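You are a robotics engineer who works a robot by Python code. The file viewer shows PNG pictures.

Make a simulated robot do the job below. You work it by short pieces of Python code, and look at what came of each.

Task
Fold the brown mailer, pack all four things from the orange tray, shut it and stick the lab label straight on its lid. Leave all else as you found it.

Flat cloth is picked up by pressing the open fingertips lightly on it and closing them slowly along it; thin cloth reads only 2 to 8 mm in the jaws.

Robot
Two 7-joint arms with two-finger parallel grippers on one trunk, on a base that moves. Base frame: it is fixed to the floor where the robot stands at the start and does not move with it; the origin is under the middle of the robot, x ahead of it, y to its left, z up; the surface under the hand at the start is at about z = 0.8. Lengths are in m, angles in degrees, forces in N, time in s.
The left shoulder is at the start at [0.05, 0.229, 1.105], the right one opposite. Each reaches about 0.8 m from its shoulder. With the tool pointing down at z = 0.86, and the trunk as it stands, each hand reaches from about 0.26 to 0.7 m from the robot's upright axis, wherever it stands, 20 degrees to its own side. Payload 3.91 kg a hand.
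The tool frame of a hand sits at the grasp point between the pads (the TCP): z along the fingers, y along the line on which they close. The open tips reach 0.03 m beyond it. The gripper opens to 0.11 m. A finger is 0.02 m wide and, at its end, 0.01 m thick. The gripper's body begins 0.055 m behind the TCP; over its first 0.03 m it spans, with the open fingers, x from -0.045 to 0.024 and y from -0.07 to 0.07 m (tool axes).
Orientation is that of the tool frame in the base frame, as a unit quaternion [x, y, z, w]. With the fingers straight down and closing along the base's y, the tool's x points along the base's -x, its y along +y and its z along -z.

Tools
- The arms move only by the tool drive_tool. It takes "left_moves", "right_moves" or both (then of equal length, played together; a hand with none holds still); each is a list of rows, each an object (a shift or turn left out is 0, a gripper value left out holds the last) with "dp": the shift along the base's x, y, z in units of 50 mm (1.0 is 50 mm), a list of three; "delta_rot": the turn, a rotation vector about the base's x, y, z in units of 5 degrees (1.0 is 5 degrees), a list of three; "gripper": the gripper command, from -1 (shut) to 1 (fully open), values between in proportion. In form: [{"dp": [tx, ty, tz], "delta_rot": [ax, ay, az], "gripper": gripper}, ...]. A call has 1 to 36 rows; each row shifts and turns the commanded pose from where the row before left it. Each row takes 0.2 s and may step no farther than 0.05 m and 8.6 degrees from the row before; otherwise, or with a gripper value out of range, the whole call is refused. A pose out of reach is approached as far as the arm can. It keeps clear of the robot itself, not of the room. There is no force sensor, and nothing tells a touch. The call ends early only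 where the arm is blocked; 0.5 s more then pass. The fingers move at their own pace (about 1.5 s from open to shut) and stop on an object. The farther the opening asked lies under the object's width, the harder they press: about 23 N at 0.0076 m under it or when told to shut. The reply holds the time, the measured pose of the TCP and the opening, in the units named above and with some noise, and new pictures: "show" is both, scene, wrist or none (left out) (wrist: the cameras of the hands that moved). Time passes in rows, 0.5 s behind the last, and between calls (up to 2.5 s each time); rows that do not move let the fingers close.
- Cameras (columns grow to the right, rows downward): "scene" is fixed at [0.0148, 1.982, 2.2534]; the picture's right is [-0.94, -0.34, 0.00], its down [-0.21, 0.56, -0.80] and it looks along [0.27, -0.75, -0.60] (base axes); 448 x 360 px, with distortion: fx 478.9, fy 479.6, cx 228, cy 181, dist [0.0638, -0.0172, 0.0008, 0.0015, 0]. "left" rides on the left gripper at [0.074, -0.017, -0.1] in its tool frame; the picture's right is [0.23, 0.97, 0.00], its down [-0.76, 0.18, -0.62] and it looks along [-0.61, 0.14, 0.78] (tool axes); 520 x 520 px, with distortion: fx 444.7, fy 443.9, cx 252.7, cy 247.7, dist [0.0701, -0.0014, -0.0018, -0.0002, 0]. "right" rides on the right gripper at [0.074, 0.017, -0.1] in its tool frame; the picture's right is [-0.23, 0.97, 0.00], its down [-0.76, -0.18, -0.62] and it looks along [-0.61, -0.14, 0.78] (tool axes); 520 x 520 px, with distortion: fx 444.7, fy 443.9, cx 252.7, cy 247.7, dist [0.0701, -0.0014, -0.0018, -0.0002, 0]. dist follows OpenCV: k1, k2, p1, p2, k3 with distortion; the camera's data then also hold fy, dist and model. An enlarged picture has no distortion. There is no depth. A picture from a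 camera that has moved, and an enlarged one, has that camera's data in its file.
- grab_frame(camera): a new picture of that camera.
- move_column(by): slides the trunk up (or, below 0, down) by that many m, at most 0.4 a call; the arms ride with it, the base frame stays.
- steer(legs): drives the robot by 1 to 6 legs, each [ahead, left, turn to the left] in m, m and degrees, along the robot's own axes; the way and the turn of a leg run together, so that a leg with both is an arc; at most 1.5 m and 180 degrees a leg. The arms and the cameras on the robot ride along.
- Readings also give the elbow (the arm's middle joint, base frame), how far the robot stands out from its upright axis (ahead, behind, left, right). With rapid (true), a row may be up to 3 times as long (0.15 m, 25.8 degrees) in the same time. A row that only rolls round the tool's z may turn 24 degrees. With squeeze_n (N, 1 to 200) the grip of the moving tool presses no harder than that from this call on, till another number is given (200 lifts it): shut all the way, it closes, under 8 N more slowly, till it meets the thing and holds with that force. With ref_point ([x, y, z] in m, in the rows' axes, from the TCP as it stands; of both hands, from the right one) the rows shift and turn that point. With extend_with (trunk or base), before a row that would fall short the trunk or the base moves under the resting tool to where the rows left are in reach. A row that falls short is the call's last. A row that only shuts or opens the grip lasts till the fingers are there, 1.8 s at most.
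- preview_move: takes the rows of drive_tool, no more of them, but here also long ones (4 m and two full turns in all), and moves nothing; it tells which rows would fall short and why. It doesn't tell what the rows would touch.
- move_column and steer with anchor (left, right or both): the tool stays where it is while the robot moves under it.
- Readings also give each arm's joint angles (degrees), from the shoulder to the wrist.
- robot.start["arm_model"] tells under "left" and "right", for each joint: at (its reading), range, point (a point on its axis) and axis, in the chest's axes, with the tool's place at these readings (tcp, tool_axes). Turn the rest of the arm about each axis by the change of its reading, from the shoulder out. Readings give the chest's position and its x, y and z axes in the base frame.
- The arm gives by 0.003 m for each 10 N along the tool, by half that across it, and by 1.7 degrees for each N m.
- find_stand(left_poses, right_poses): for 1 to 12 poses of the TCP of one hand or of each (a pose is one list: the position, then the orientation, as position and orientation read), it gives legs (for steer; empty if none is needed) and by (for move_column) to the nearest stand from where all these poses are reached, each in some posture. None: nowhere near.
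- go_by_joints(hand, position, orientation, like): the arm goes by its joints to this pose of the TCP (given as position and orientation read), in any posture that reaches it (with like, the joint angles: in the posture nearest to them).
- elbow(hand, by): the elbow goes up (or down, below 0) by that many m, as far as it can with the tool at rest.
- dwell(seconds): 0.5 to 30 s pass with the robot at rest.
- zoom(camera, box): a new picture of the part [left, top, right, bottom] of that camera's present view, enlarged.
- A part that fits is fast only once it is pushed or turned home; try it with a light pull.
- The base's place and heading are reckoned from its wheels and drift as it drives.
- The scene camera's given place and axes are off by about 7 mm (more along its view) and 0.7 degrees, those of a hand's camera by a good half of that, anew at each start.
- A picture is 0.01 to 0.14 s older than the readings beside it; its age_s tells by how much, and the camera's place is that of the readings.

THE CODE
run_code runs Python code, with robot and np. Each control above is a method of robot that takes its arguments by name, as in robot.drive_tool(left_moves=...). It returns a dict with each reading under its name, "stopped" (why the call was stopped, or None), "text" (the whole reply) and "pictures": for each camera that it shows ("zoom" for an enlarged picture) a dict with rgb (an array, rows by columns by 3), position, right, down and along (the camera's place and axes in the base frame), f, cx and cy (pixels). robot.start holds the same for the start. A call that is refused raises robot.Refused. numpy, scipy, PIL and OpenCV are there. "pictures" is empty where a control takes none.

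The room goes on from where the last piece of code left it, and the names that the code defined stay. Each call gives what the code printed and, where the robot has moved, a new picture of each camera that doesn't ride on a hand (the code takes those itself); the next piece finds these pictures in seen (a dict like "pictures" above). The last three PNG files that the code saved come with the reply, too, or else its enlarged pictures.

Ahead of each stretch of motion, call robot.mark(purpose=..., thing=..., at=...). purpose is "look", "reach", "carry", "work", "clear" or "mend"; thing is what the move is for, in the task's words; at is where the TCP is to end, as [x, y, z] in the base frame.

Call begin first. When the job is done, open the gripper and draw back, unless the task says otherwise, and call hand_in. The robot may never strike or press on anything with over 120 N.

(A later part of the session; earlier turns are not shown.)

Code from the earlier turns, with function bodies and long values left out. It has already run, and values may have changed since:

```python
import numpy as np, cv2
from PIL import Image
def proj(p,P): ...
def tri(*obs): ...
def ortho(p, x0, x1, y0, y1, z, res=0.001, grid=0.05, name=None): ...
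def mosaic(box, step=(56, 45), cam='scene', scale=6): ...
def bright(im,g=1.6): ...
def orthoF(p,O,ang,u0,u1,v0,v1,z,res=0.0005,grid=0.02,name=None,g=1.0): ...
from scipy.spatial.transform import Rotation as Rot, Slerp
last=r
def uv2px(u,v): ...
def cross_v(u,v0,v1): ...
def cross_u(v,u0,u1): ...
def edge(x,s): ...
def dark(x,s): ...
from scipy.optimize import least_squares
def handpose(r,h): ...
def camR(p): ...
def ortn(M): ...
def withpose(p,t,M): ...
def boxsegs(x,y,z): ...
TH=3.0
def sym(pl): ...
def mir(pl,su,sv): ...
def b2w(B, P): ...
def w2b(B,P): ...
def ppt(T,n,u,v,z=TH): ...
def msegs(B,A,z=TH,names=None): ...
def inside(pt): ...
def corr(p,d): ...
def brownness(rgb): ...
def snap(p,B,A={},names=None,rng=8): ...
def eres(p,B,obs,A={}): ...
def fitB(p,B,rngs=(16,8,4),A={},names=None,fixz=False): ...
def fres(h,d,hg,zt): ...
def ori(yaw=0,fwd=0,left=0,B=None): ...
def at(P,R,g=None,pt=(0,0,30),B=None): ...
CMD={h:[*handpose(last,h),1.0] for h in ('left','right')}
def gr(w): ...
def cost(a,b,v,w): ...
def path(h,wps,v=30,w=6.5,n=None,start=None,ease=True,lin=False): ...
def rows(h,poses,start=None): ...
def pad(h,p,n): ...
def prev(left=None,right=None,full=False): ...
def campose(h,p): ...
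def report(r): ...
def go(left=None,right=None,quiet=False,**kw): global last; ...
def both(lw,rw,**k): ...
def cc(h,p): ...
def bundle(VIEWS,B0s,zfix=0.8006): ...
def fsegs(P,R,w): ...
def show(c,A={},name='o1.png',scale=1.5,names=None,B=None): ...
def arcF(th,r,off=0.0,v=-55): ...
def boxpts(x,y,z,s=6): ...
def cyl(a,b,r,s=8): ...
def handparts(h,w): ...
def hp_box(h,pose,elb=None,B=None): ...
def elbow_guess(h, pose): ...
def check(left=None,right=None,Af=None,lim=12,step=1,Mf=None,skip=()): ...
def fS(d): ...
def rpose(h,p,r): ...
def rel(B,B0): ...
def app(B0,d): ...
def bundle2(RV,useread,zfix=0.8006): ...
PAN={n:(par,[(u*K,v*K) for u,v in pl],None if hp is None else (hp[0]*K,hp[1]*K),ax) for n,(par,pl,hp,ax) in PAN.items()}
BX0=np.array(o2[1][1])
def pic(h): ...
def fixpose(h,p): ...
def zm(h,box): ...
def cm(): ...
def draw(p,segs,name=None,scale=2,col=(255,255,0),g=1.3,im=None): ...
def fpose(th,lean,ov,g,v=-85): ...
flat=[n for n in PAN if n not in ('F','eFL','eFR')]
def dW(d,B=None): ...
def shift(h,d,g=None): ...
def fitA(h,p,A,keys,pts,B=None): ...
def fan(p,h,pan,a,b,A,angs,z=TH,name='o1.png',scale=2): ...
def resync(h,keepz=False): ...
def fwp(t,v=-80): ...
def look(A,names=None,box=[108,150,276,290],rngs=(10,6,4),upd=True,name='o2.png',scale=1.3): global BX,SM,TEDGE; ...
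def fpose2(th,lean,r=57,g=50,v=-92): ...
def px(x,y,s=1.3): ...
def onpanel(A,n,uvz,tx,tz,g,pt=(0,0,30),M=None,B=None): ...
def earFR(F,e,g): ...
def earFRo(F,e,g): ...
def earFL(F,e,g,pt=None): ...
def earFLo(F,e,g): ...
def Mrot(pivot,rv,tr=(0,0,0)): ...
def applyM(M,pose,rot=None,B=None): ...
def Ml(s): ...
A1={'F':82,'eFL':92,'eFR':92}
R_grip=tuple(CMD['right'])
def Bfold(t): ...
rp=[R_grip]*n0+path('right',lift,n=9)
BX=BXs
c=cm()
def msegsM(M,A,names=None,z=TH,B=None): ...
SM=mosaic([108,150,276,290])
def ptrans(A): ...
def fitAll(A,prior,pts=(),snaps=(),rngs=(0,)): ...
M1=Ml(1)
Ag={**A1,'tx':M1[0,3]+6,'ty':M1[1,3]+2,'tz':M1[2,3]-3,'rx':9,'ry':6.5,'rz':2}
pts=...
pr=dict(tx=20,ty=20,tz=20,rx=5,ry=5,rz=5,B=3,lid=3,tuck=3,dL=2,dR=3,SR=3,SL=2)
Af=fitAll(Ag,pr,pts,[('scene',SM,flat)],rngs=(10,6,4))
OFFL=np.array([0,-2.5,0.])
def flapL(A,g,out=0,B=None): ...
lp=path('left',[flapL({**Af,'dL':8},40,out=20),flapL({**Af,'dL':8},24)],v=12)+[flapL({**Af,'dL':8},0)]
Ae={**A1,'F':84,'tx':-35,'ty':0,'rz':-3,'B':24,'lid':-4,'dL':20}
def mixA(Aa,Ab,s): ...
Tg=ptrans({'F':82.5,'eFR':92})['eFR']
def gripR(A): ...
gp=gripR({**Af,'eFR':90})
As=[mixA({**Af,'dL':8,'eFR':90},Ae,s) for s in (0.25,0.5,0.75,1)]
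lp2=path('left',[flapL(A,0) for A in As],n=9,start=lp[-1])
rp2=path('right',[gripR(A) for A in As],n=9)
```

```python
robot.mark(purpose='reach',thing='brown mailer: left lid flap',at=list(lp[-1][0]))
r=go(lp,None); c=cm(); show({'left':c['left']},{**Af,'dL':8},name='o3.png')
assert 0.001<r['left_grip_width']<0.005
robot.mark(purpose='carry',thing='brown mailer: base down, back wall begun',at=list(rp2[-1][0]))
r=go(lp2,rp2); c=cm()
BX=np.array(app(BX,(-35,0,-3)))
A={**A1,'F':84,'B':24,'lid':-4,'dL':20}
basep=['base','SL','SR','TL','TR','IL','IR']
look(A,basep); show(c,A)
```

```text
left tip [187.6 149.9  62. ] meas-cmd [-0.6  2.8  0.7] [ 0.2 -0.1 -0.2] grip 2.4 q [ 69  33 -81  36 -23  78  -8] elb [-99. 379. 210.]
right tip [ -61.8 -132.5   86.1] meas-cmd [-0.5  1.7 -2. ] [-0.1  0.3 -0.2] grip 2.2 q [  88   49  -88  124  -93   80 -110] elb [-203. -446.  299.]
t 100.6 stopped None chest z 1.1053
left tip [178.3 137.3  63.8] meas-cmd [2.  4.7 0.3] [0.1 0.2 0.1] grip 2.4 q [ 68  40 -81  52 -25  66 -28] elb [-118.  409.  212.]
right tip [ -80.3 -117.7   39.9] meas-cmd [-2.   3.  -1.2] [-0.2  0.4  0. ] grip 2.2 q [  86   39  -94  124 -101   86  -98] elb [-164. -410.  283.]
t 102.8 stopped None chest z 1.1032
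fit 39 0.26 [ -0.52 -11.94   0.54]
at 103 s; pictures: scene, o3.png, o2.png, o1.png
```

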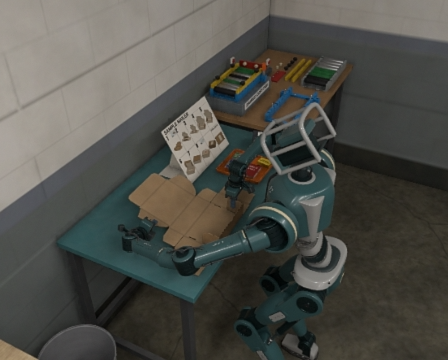

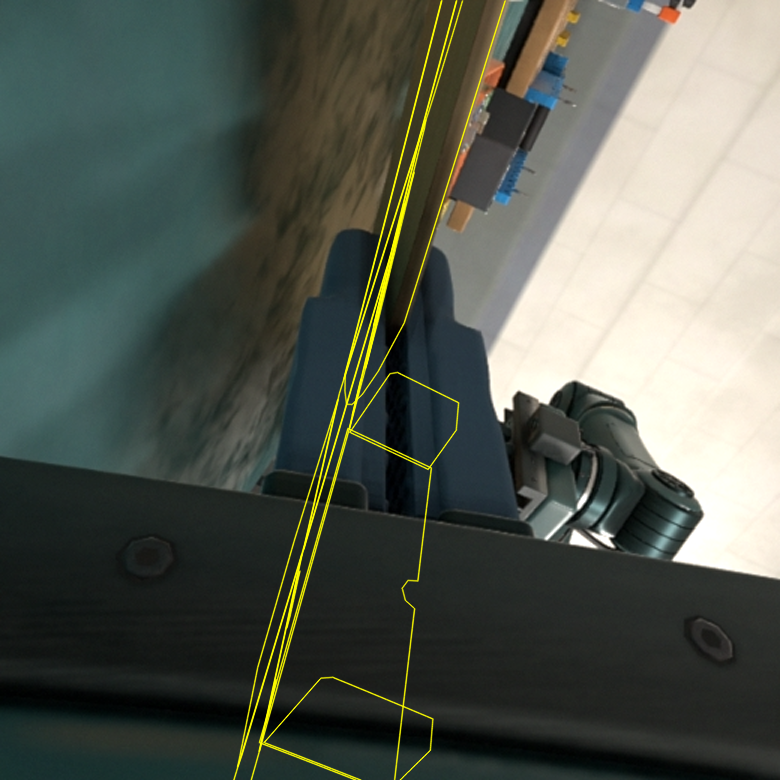

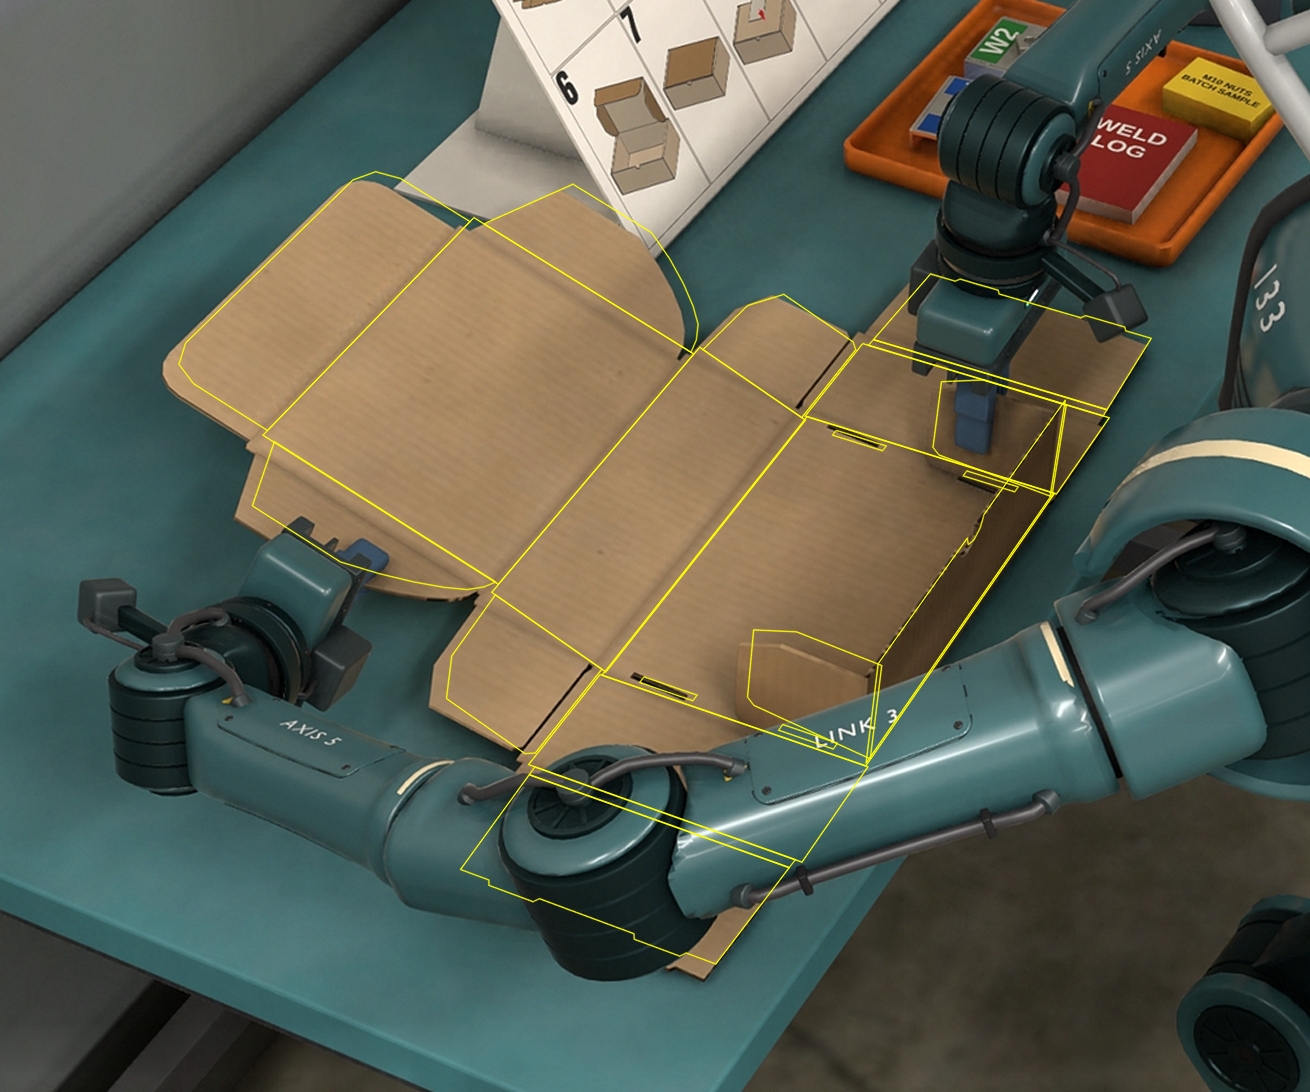

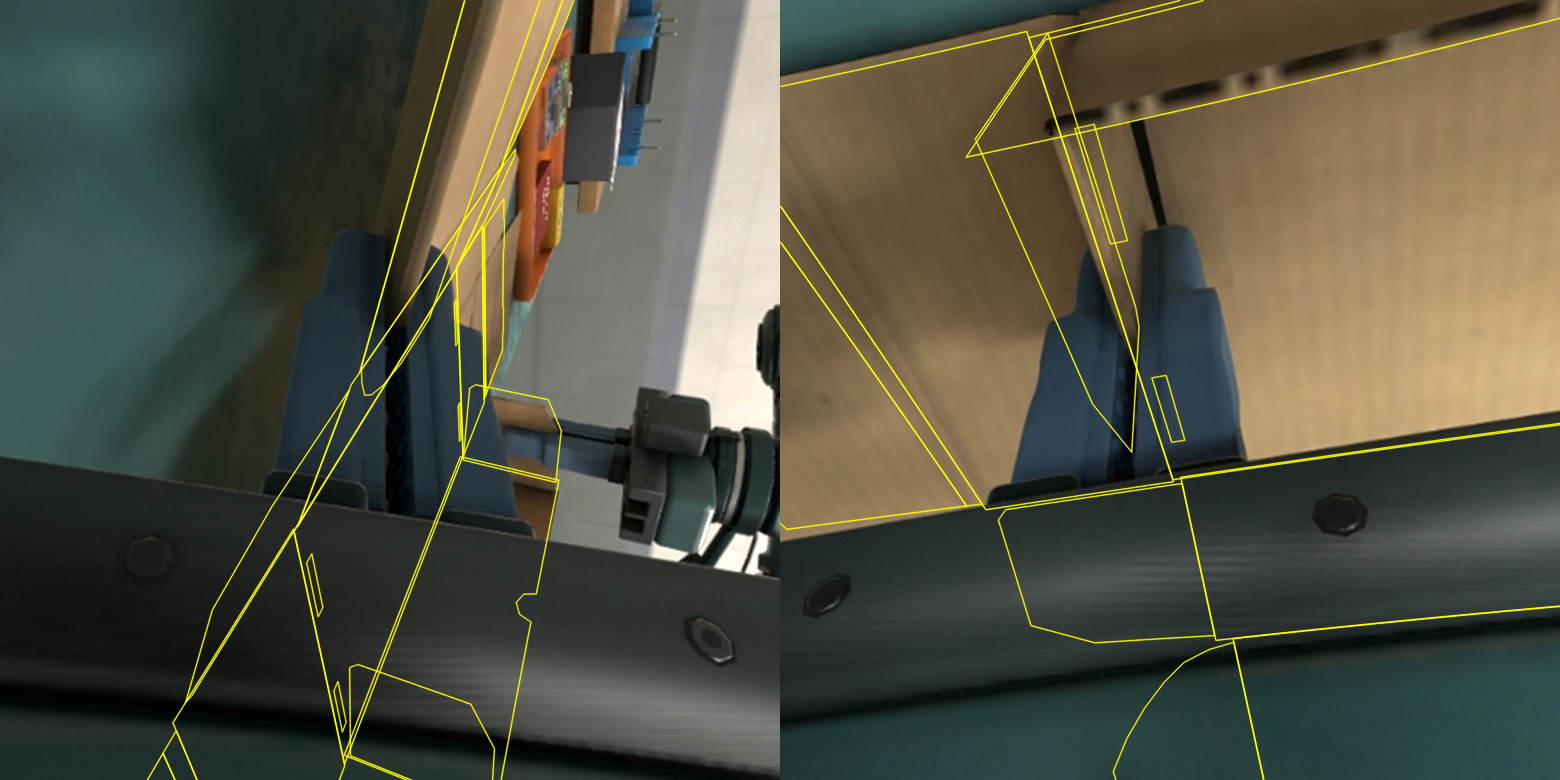

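```python
BX=np.array(app(BX,(0.5,11.9,-0.54)))
Ag={**A1,'F':86,'B':12,'lid':4,'dL':20,'ry':-4.5,'tz':6.5,'tx':3,'ty':2}
pr=dict(tx=10,ty=10,tz=5,rx=2,ry=5,rz=3,B=8,lid=8,tuck=3,dL=4,dR=2,SR=2,SL=2)
pts=[('scene',SM,'eBL',141.9,199.8,3,px(429,706)),('scene',SM,'base',60.5,119,3,px(634,676)),('scene',SM,'base',60.5,-119,3,px(827,426)),('scene',SM,'dL',289.8,183.8,3,px(235,516)),('scene',SM,'IL',-76.4,286.5,3,px(704,975))]
Af=fitAll(Ag,pr,pts,[('scene',SM,flat)],rngs=(10,6,4))
draw(cc('scene',SM),msegs(BX,Af),'o2.png',scale=1.3,g=1.6); show(c,Af)
P,R=handpose(last,'left'); tip=w2b(BX,P+R.apply([0,0,.03])); print('left tip on flap',(np.linalg.inv(ptrans(Af)['dL'])@np.r_[tip,1]).round(1))
print('F hinge z',[ppt(ptrans(Af),'base',-82.4,v,0).round(1) for v in (125,-125)])
```

```text
{'tx': -1.6, 'ty': 0.1, 'tz': 9.2, 'rx': -0.5, 'ry': -5.0, 'rz': 0.3, 'B': 7.2, 'lid': 7.4, 'tuck': -0.7, 'dL': 20.5, 'dR': 1.2, 'SR': 0.0, 'SL': 0.3} pt res [-0.1 -0.6 -1.9 -0.5  0.6 -0.8 -1.2 -0.1 -0.5  2.7] edges [186] med 0.16
left tip on flap [217.8 149.    1.6   1. ]
F hinge z [array([-84.3, 124.7,   0.9]), array([ -83.2, -125.3,    3. ])]
at 103 s; pictures: o2.png, o1.png
```

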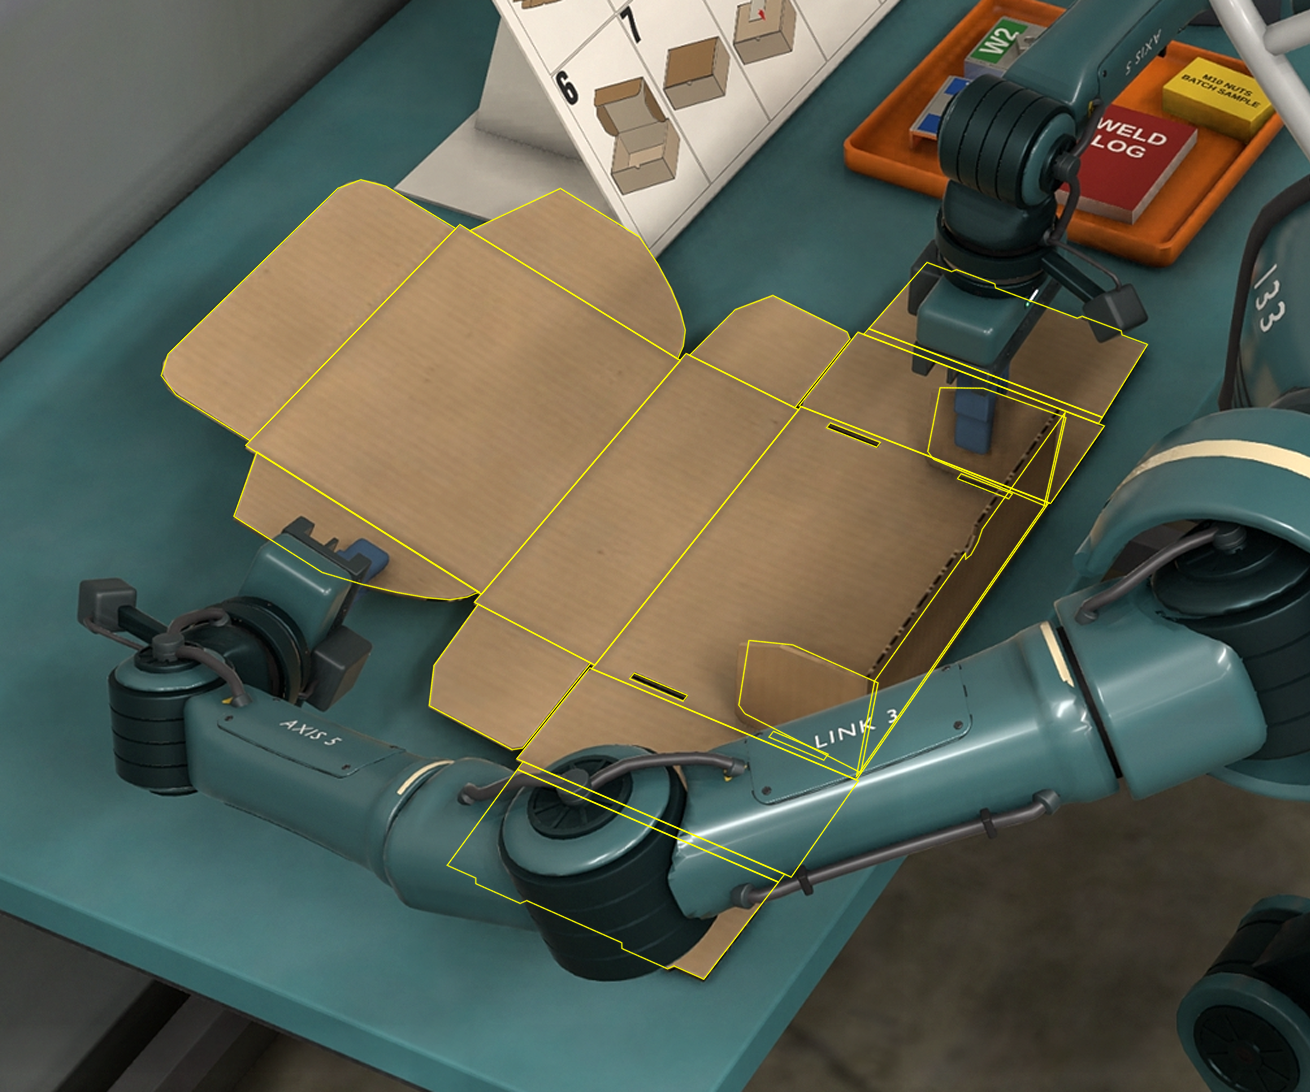

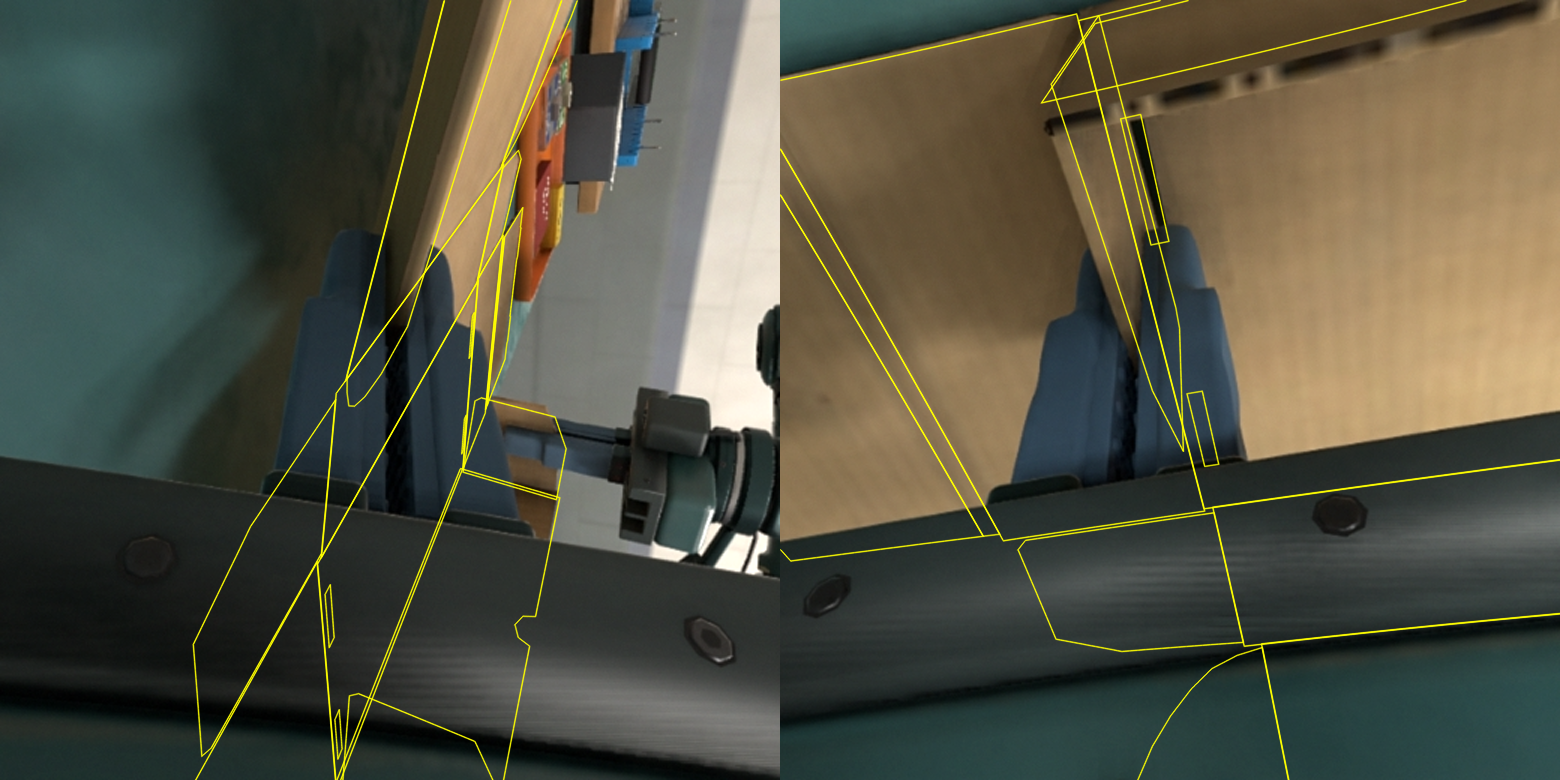

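```python
OFFR=np.array([1.0,-1.5,0.8])
c0=CMD['right']
rp=[(c0[0],c0[1],gr(16))]
rp+=path('right',[(c0[0]+[0,0,.035],c0[1],gr(30)),at((-32,-88,102),ori(),gr(52)),at((-22,10,96),ori(),gr(92)),at((-20,34,50),ori(),1.0),at((-20,35,14),ori(),1.0),at((-20,35,-6),ori(),1.0)],v=[20,28,30,26,18,7],start=rp[-1])
check(None,rp,Af,lim=15); prev(None,rp)
robot.mark(purpose='reach',thing='brown mailer: hold its base down',at=list(rp[-1][0]))
r=go(None,rp); c=cm()
SM=mosaic([108,150,276,290])
Af=fitAll({**A1,'F':80,'B':24,'lid':-4,'dL':20},dict(tx=10,ty=10,rz=3,B=8,lid=8,tuck=3,dL=4,dR=2),[],[('scene',SM,flat)],rngs=(10,6,4))
draw(cc('scene',SM),msegs(BX,Af),'o2.png',scale=1.3,g=1.6); show(c,Af)
def ontip(h,n,A):
    P,R=handpose(last,h); return (np.linalg.inv(ptrans(A)[n])@np.r_[w2b(BX,P+R.apply([0,0,.03])),1])[:3].round(1)
print(ontip('left','dL',Af))
```

```text
16 rows; close: {'Lfing-dL': (-0.3, 15), 'Rfing-eFR': (3.6, 0), 'Rfing-eFL': (11.7, 14), 'Rfing-base': (-0.6, 12), 'Rfing-table': (-6.0, 15), 'Rbody-eFL': (14.3, 15)}
16 rows: every row is in reach
left tip [202.3 145.9  59.7] meas-cmd [-1.9  2.3 -3.8] [ 0.3 -0.3  0. ] grip 2.3 q [ 68  40 -81  54 -25  65 -29] elb [-109.  410.  208.]
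right tip [-18.9  38.1   2.2] meas-cmd [0.9 3.  8.2] [ 0.  -0.5 -0.4] grip 109.4 q [ 83   8 -97  97 -98  83 -91] elb [ -51. -259.  265.]
t 106.4 stopped None chest z 1.1045
{'tx': -2.2, 'ty': -1.1, 'rz': -0.0, 'B': 20.2, 'lid': 0.7, 'tuck': -0.9, 'dL': 20.2, 'dR': 1.9} pt res [] edges [163] med 0.2
[217.2 149.2   1.4]
at 106 s; pictures: scene, o2.png, o1.png
```

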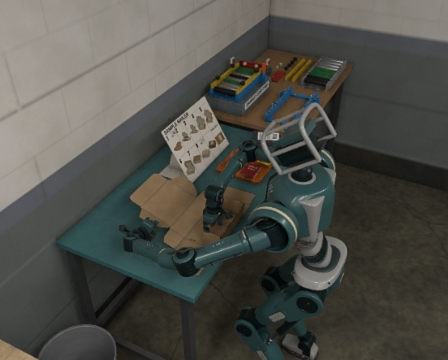

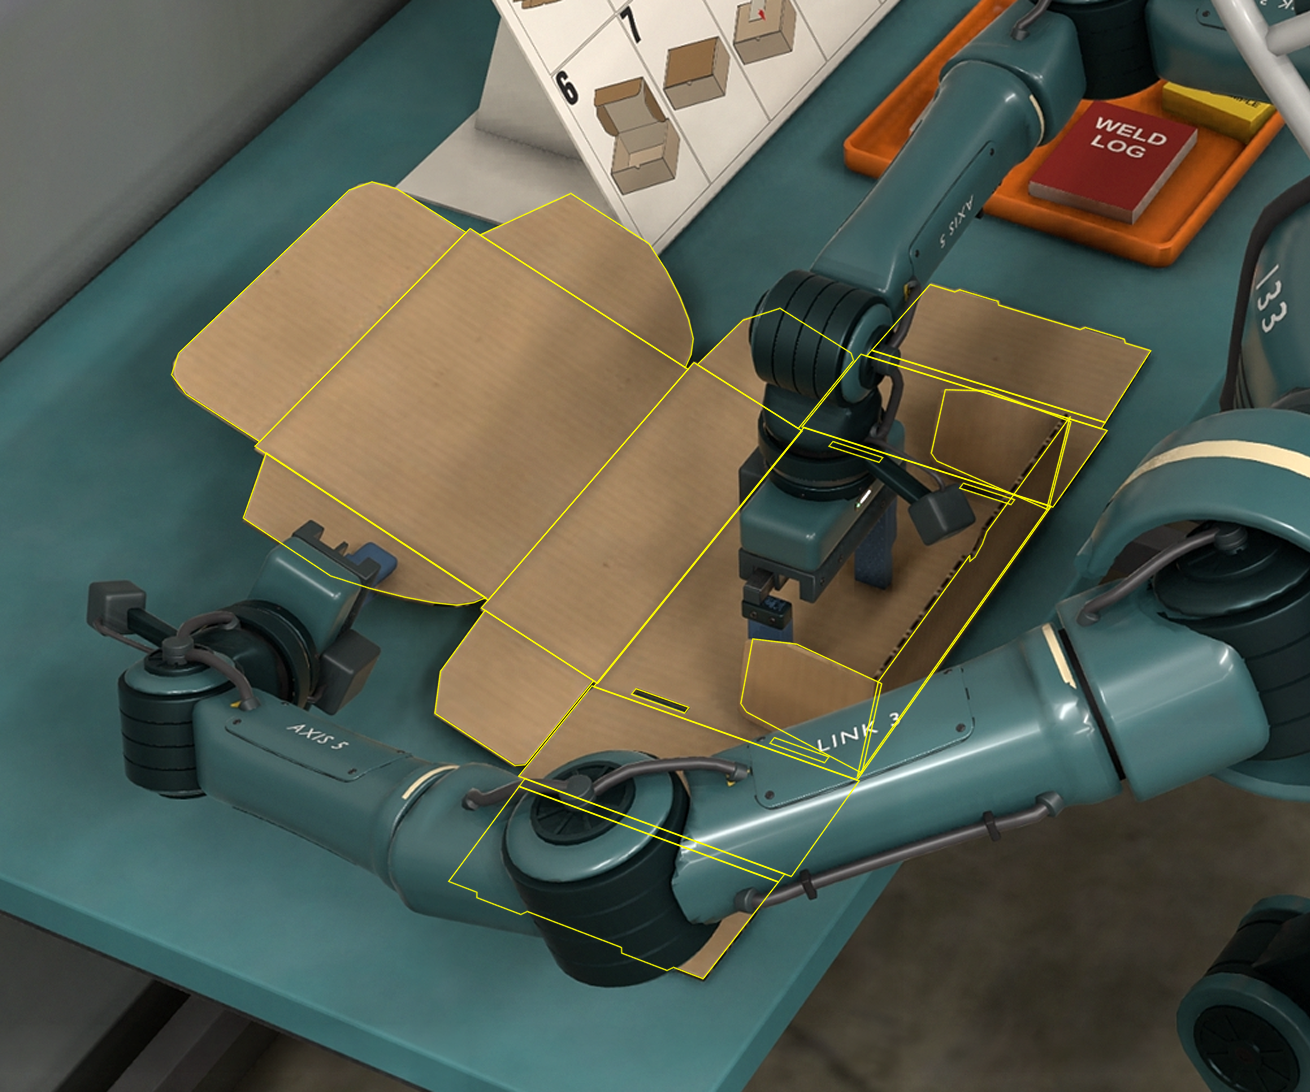

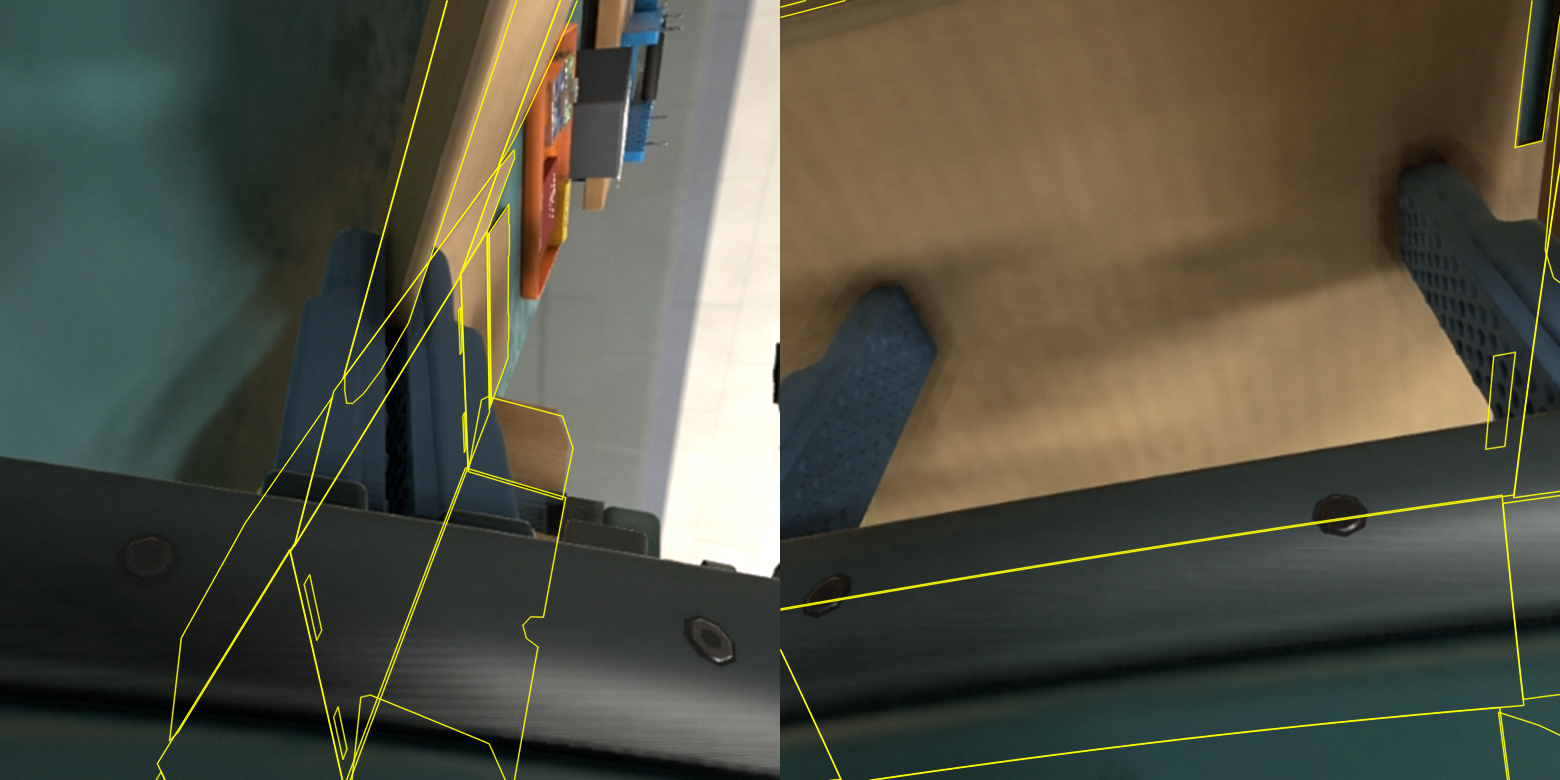

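```python
BX=np.array(app(BX,(Af['tx'],Af['ty'],Af['rz']))); TEDGE=-181.6-rel(BX,BX0)[0]; A1['F']=81
def Bfold(t): return {'B':t,'lid':np.interp(t,[20,50,140],[0,-18,-75]),'dL':20}
def flapL(A,g,out=0,B=None):
    p=onpanel({**A1,**A},'dL',(217.2,149+out,1.5),(1,0,0),(0,-1,0),g,B=B); return (p[0]+dW(OFFL),p[1],p[2])
ts=[26,35,45,55,65,75,85,95,105,115,125,133,140]
lp=path('left',[flapL(Bfold(t),0) for t in ts],v=10)
prev(lp); check(lp,None,lambda i:{**A1,**Bfold(np.interp(i,[0,len(lp)-1],[22,140]))},lim=12)
robot.mark(purpose='work',thing='brown mailer: fold the back wall up and over',at=list(lp[-1][0]))
r=go(lp,None); c=cm()
SM=mosaic([108,130,276,290])
Af=fitAll({**A1,**Bfold(137)},dict(tx=5,ty=5,rz=2,B=8,lid=8,tuck=5,dL=4,dR=4),[],[('scene',SM,[n for n in flat if n[0]!='e'])],rngs=(12,6,4))
draw(cc('scene',SM),msegs(BX,Af),'o2.png',scale=1.3,g=1.6); show(c,Af); print(ontip('left','dL',Af))
```

```text
22 rows: every row is in reach
22 rows; close: {'Lfing-dL': (-1.3, 7), 'Rfing-table': (-6.0, 0), 'Rfing-base': (-0.6, 21), 'Rfing-eFL': (10.0, 21), 'Rbody-lid': (6.9, 21)}
left tip [ 35.6 148.3 115.5] meas-cmd [0.3 3.9 7.4] [ 0.2 -0.9 -0.6] grip 2.6 q [ 37  74 -60 113 -14  33 -81] elb [-265.  521.  226.]
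right tip [-20.7  39.1   3.7] meas-cmd [-3.   3.   9.7] [ 0.1 -0.2  0.4] grip 109.4 q [ 83   8 -97  97 -98  83 -92] elb [ -48. -259.  265.]
t 111.4 stopped None chest z 1.1039
{'tx': -2.2, 'ty': 1.9, 'rz': 0.7, 'B': 132.1, 'lid': -63.9, 'tuck': 0.7, 'dL': 19.1, 'dR': 0.8} pt res [] edges [77] med 0.28
[216.2 148.    2.3]
at 111 s; pictures: scene, o2.png, o1.png
```

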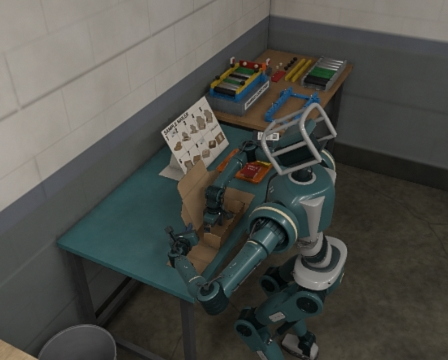

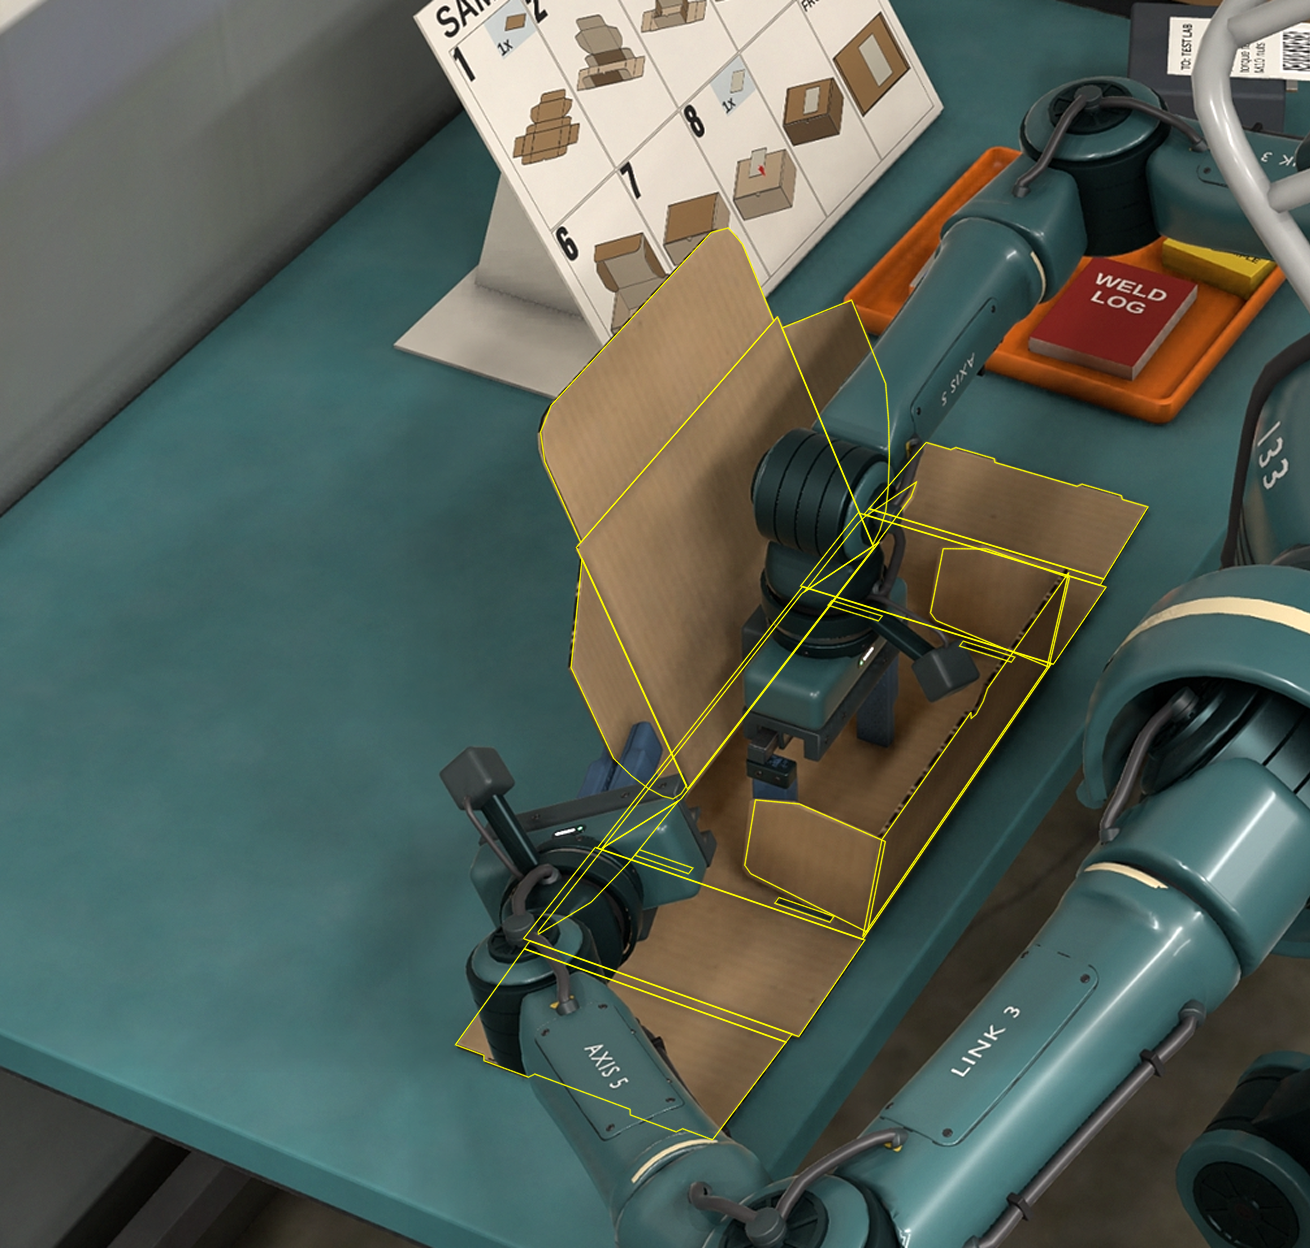

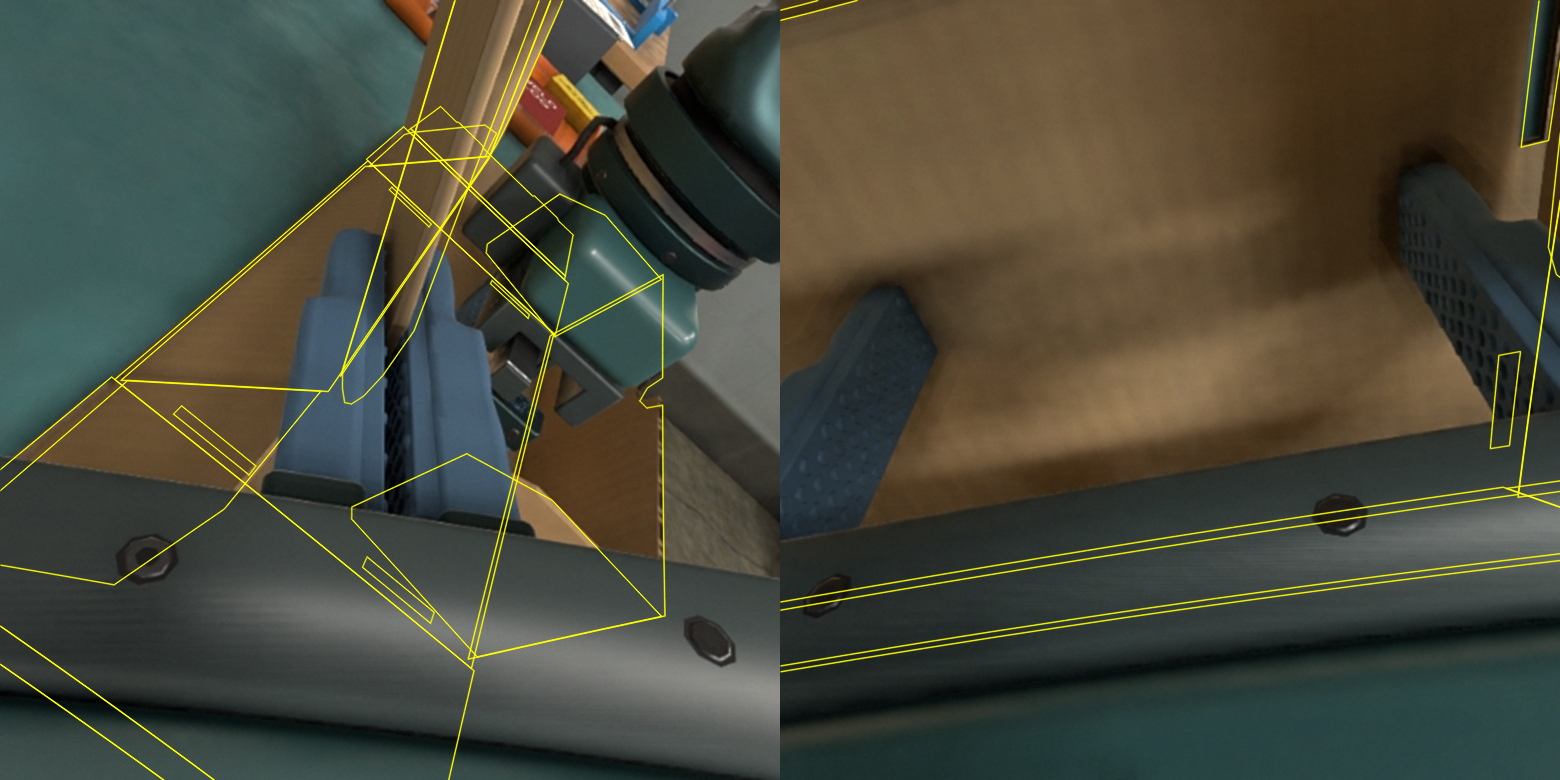

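```python
lp=path('left',[flapL({'B':146,'lid':-83,'dL':20},0),flapL({'B':151,'lid':-90,'dL':20},0)],v=5)
robot.mark(purpose='work',thing='brown mailer: set the back wall crease',at=list(lp[-1][0]))
r=go(lp,None)
def fitfold(A,pr=dict(tx=5,ty=5,rz=2,B=8,lid=8,tuck=5,dL=4,dR=4),rngs=(12,6,4),names=None,box=[108,130,276,290],pts=()):
    global SM
    SM=mosaic(box)
    Af=fitAll({**A1,**A},pr,pts,[('scene',SM,names or [n for n in flat if n[0]!='e'])],rngs=rngs)
    draw(cc('scene',SM),msegs(BX,Af),'o2.png',scale=1.3,g=1.6); return Af
Af=fitfold({**Af,'B':141,'lid':-77}); print(ontip('left','dL',Af))
last=robot.dwell(seconds=10); report(last)
Af=fitfold(Af); print(ontip('left','dL',Af)); c=cm(); show(c,Af)
```

```text
left tip [ 32.8 148.3 103.9] meas-cmd [2.1 4.  9.1] [-0.1 -1.1 -0.8] grip 2.6 q [ 39  74 -64 112 -13  34 -79] elb [-263.  524.  229.]
right tip [-20.7  39.1   3.6] meas-cmd [-3.   3.   9.6] [ 0.1 -0.2  0.4] grip 109.4 q [ 83   8 -97  97 -98  83 -92] elb [ -48. -259.  265.]
t 112.6 stopped None chest z 1.1039
{'tx': -2.2, 'ty': 2.0, 'rz': 0.7, 'B': 141.8, 'lid': -78.0, 'tuck': 1.0, 'dL': 18.7, 'dR': 0.5} pt res [] edges [79] med 0.2
[216.2 147.3   0.4]
left tip [ 32.  147.6 103. ] meas-cmd [1.2 3.2 8.3] [ 0.  -1.1 -0.6] grip 2.3 q [ 40  74 -64 112 -13  33 -79] elb [-263.  524.  229.]
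right tip [-20.7  39.1   3.7] meas-cmd [-3.   3.   9.7] [ 0.1 -0.2  0.4] grip 109.4 q [ 83   8 -97  97 -98  83 -92] elb [ -48. -259.  265.]
t 122.9 stopped None chest z 1.1038
{'tx': -2.2, 'ty': 1.8, 'rz': 0.8, 'B': 142.5, 'lid': -79.3, 'tuck': 0.8, 'dL': 18.8, 'dR': -0.4} pt res [] edges [80] med 0.21
[216.  146.9   1.2]
at 123 s; pictures: scene, o2.png, o1.png
```

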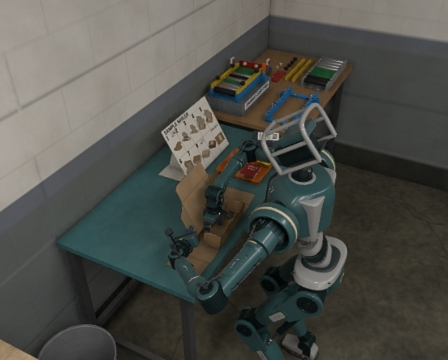

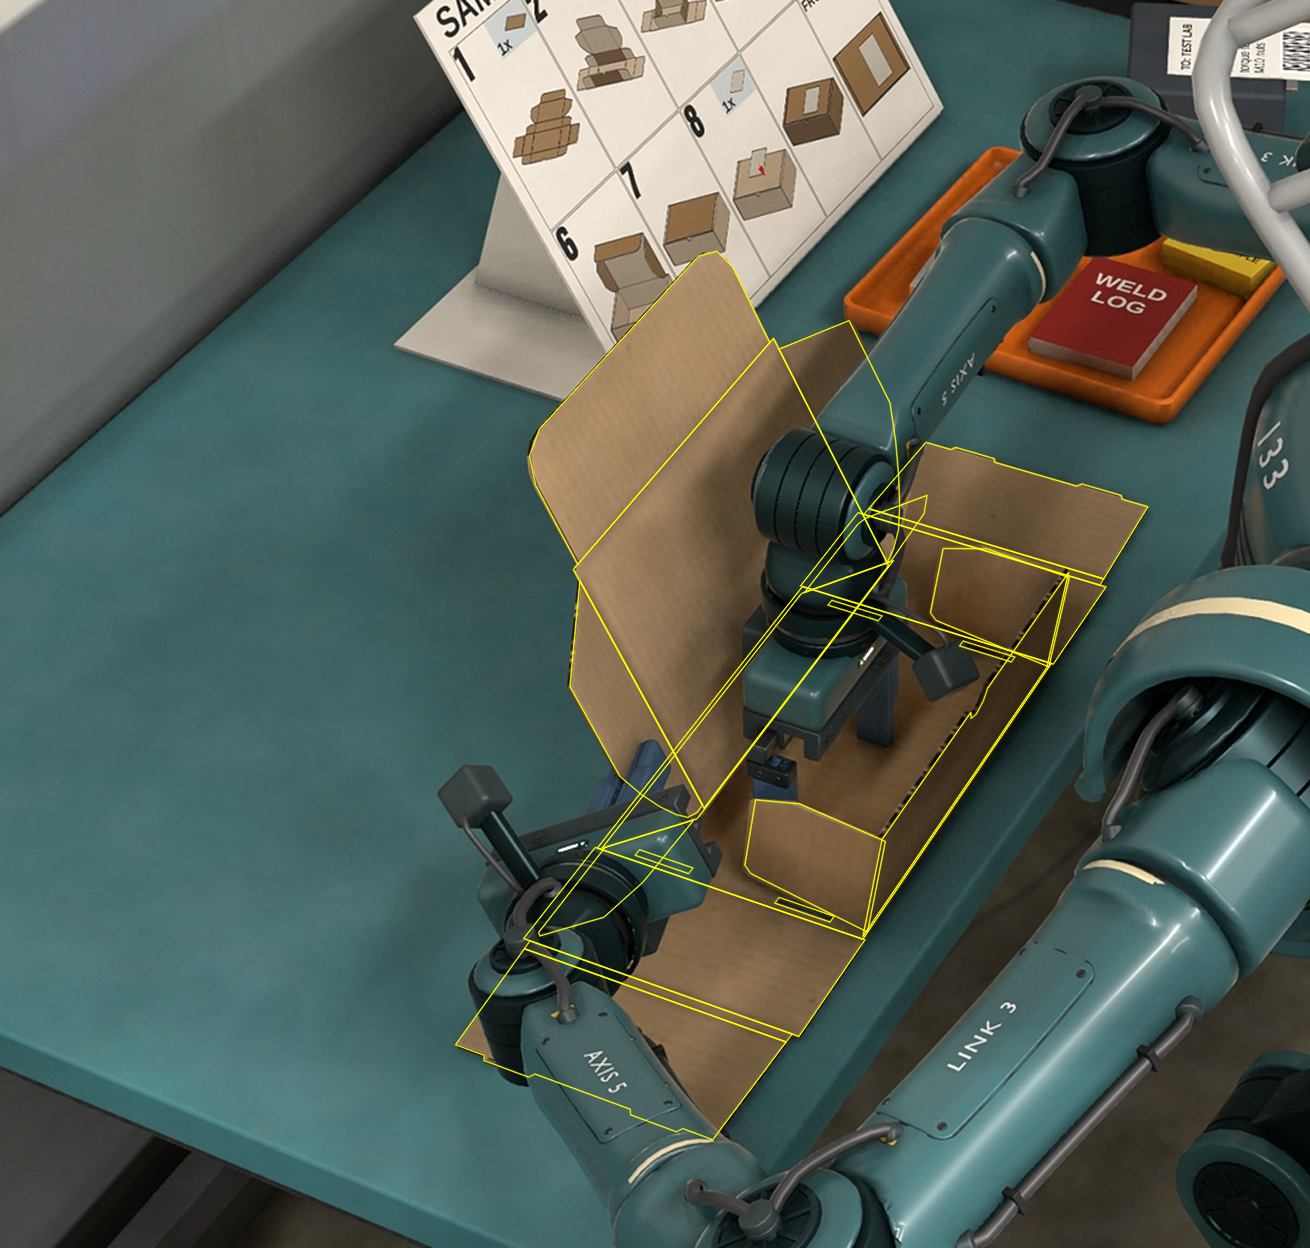

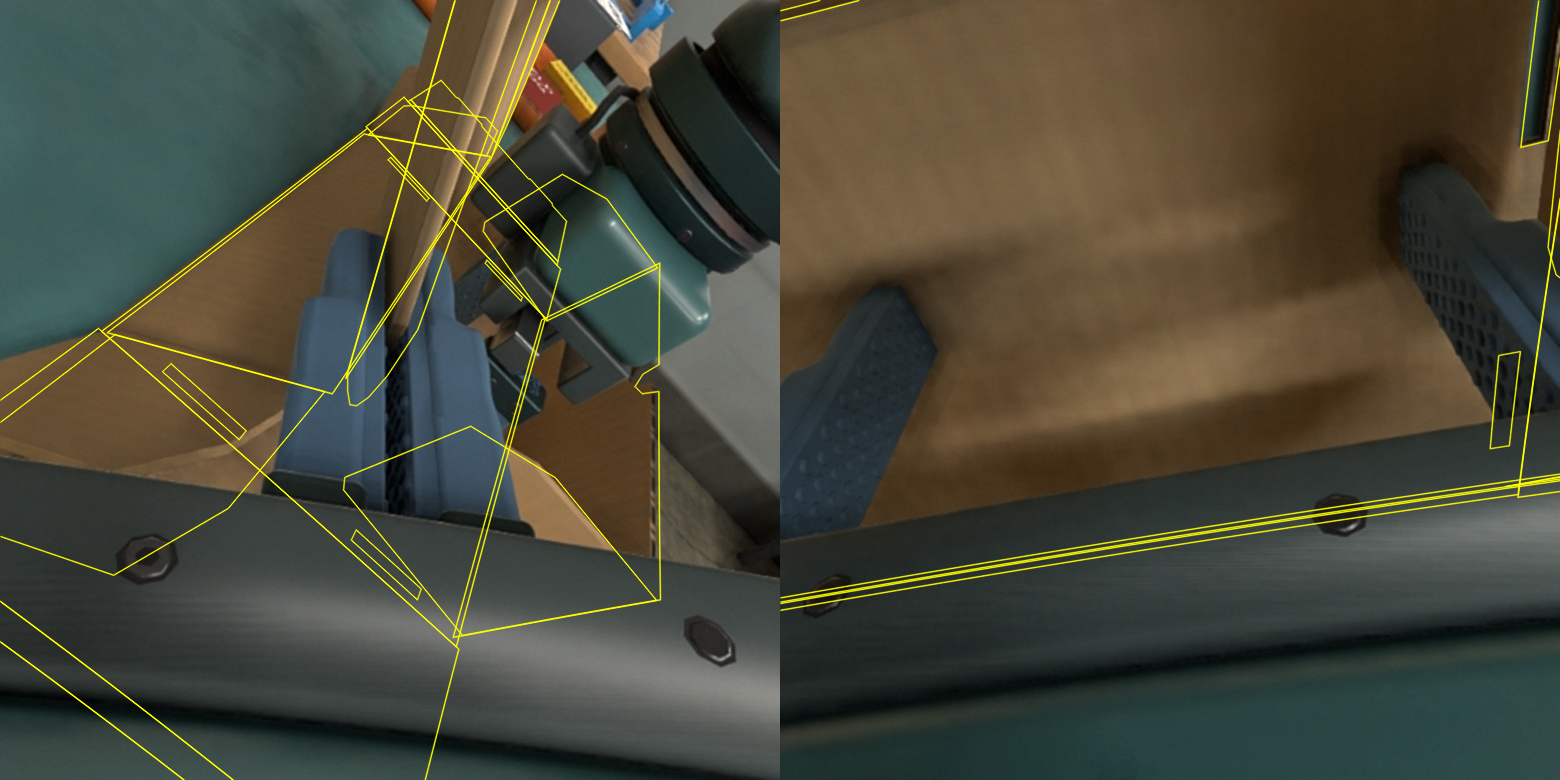

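```python
last=robot.dwell(seconds=20); report(last)
BX=np.array(app(BX,(Af['tx'],Af['ty'],Af['rz']))); TEDGE=-181.6-rel(BX,BX0)[0]
def flapL(A,g,out=0,B=None):
    p=onpanel({**A1,**A},'dL',(216,147+out,1.5),(1,0,0),(0,-1,0),g,B=B); return (p[0]+dW(OFFL),p[1],p[2])
lp=path('left',[flapL({'B':t,'lid':np.interp(t,[83,142],[-46,-80]),'dL':np.interp(t,[83,142],[12,20])},0) for t in (135,122,109,96,83)],v=13)
lp+=[(lp[-1][0],lp[-1][1],gr(50))]
robot.mark(purpose='work',thing='brown mailer: back wall upright',at=list(lp[-1][0]))
r=go(lp,None); c=cm()
Af=fitfold({'B':83,'lid':-46,'dL':10},rngs=(20,12,6,4)); show(c,Af)
```

```text
left tip [ 31.8 147.4 103. ] meas-cmd [1.1 3.1 8.2] [-0.1 -0.9 -0.8] grip 2.3 q [ 39  74 -64 112 -13  33 -79] elb [-263.  524.  229.]
right tip [-20.7  38.9   3.7] meas-cmd [-3.   2.8  9.7] [ 0.1 -0.2  0.4] grip 109.4 q [ 83   8 -97  97 -98  83 -92] elb [ -48. -259.  265.]
t 142.9 stopped None chest z 1.1038
left tip [133.7 144.4 118.8] meas-cmd [1.6 0.6 0.9] [-0.  -0.2  0.1] grip 49.9 q [ 59  57 -71  83 -20  55 -43] elb [-165.  478.  213.]
right tip [-18.   37.4   3.6] meas-cmd [-2.9  2.8  9.6] [ 0.1 -0.1  0.4] grip 109.4 q [ 83   8 -97  97 -98  83 -92] elb [ -48. -260.  262.]
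t 146.3 stopped None chest z 1.1038
{'tx': -0.2, 'ty': -0.5, 'rz': 0.0, 'B': 74.0, 'lid': -46.9, 'tuck': -0.8, 'dL': 8.9, 'dR': 0.9} pt res [] edges [127] med 0.21
at 146 s; pictures: scene, o2.png, o1.png
```

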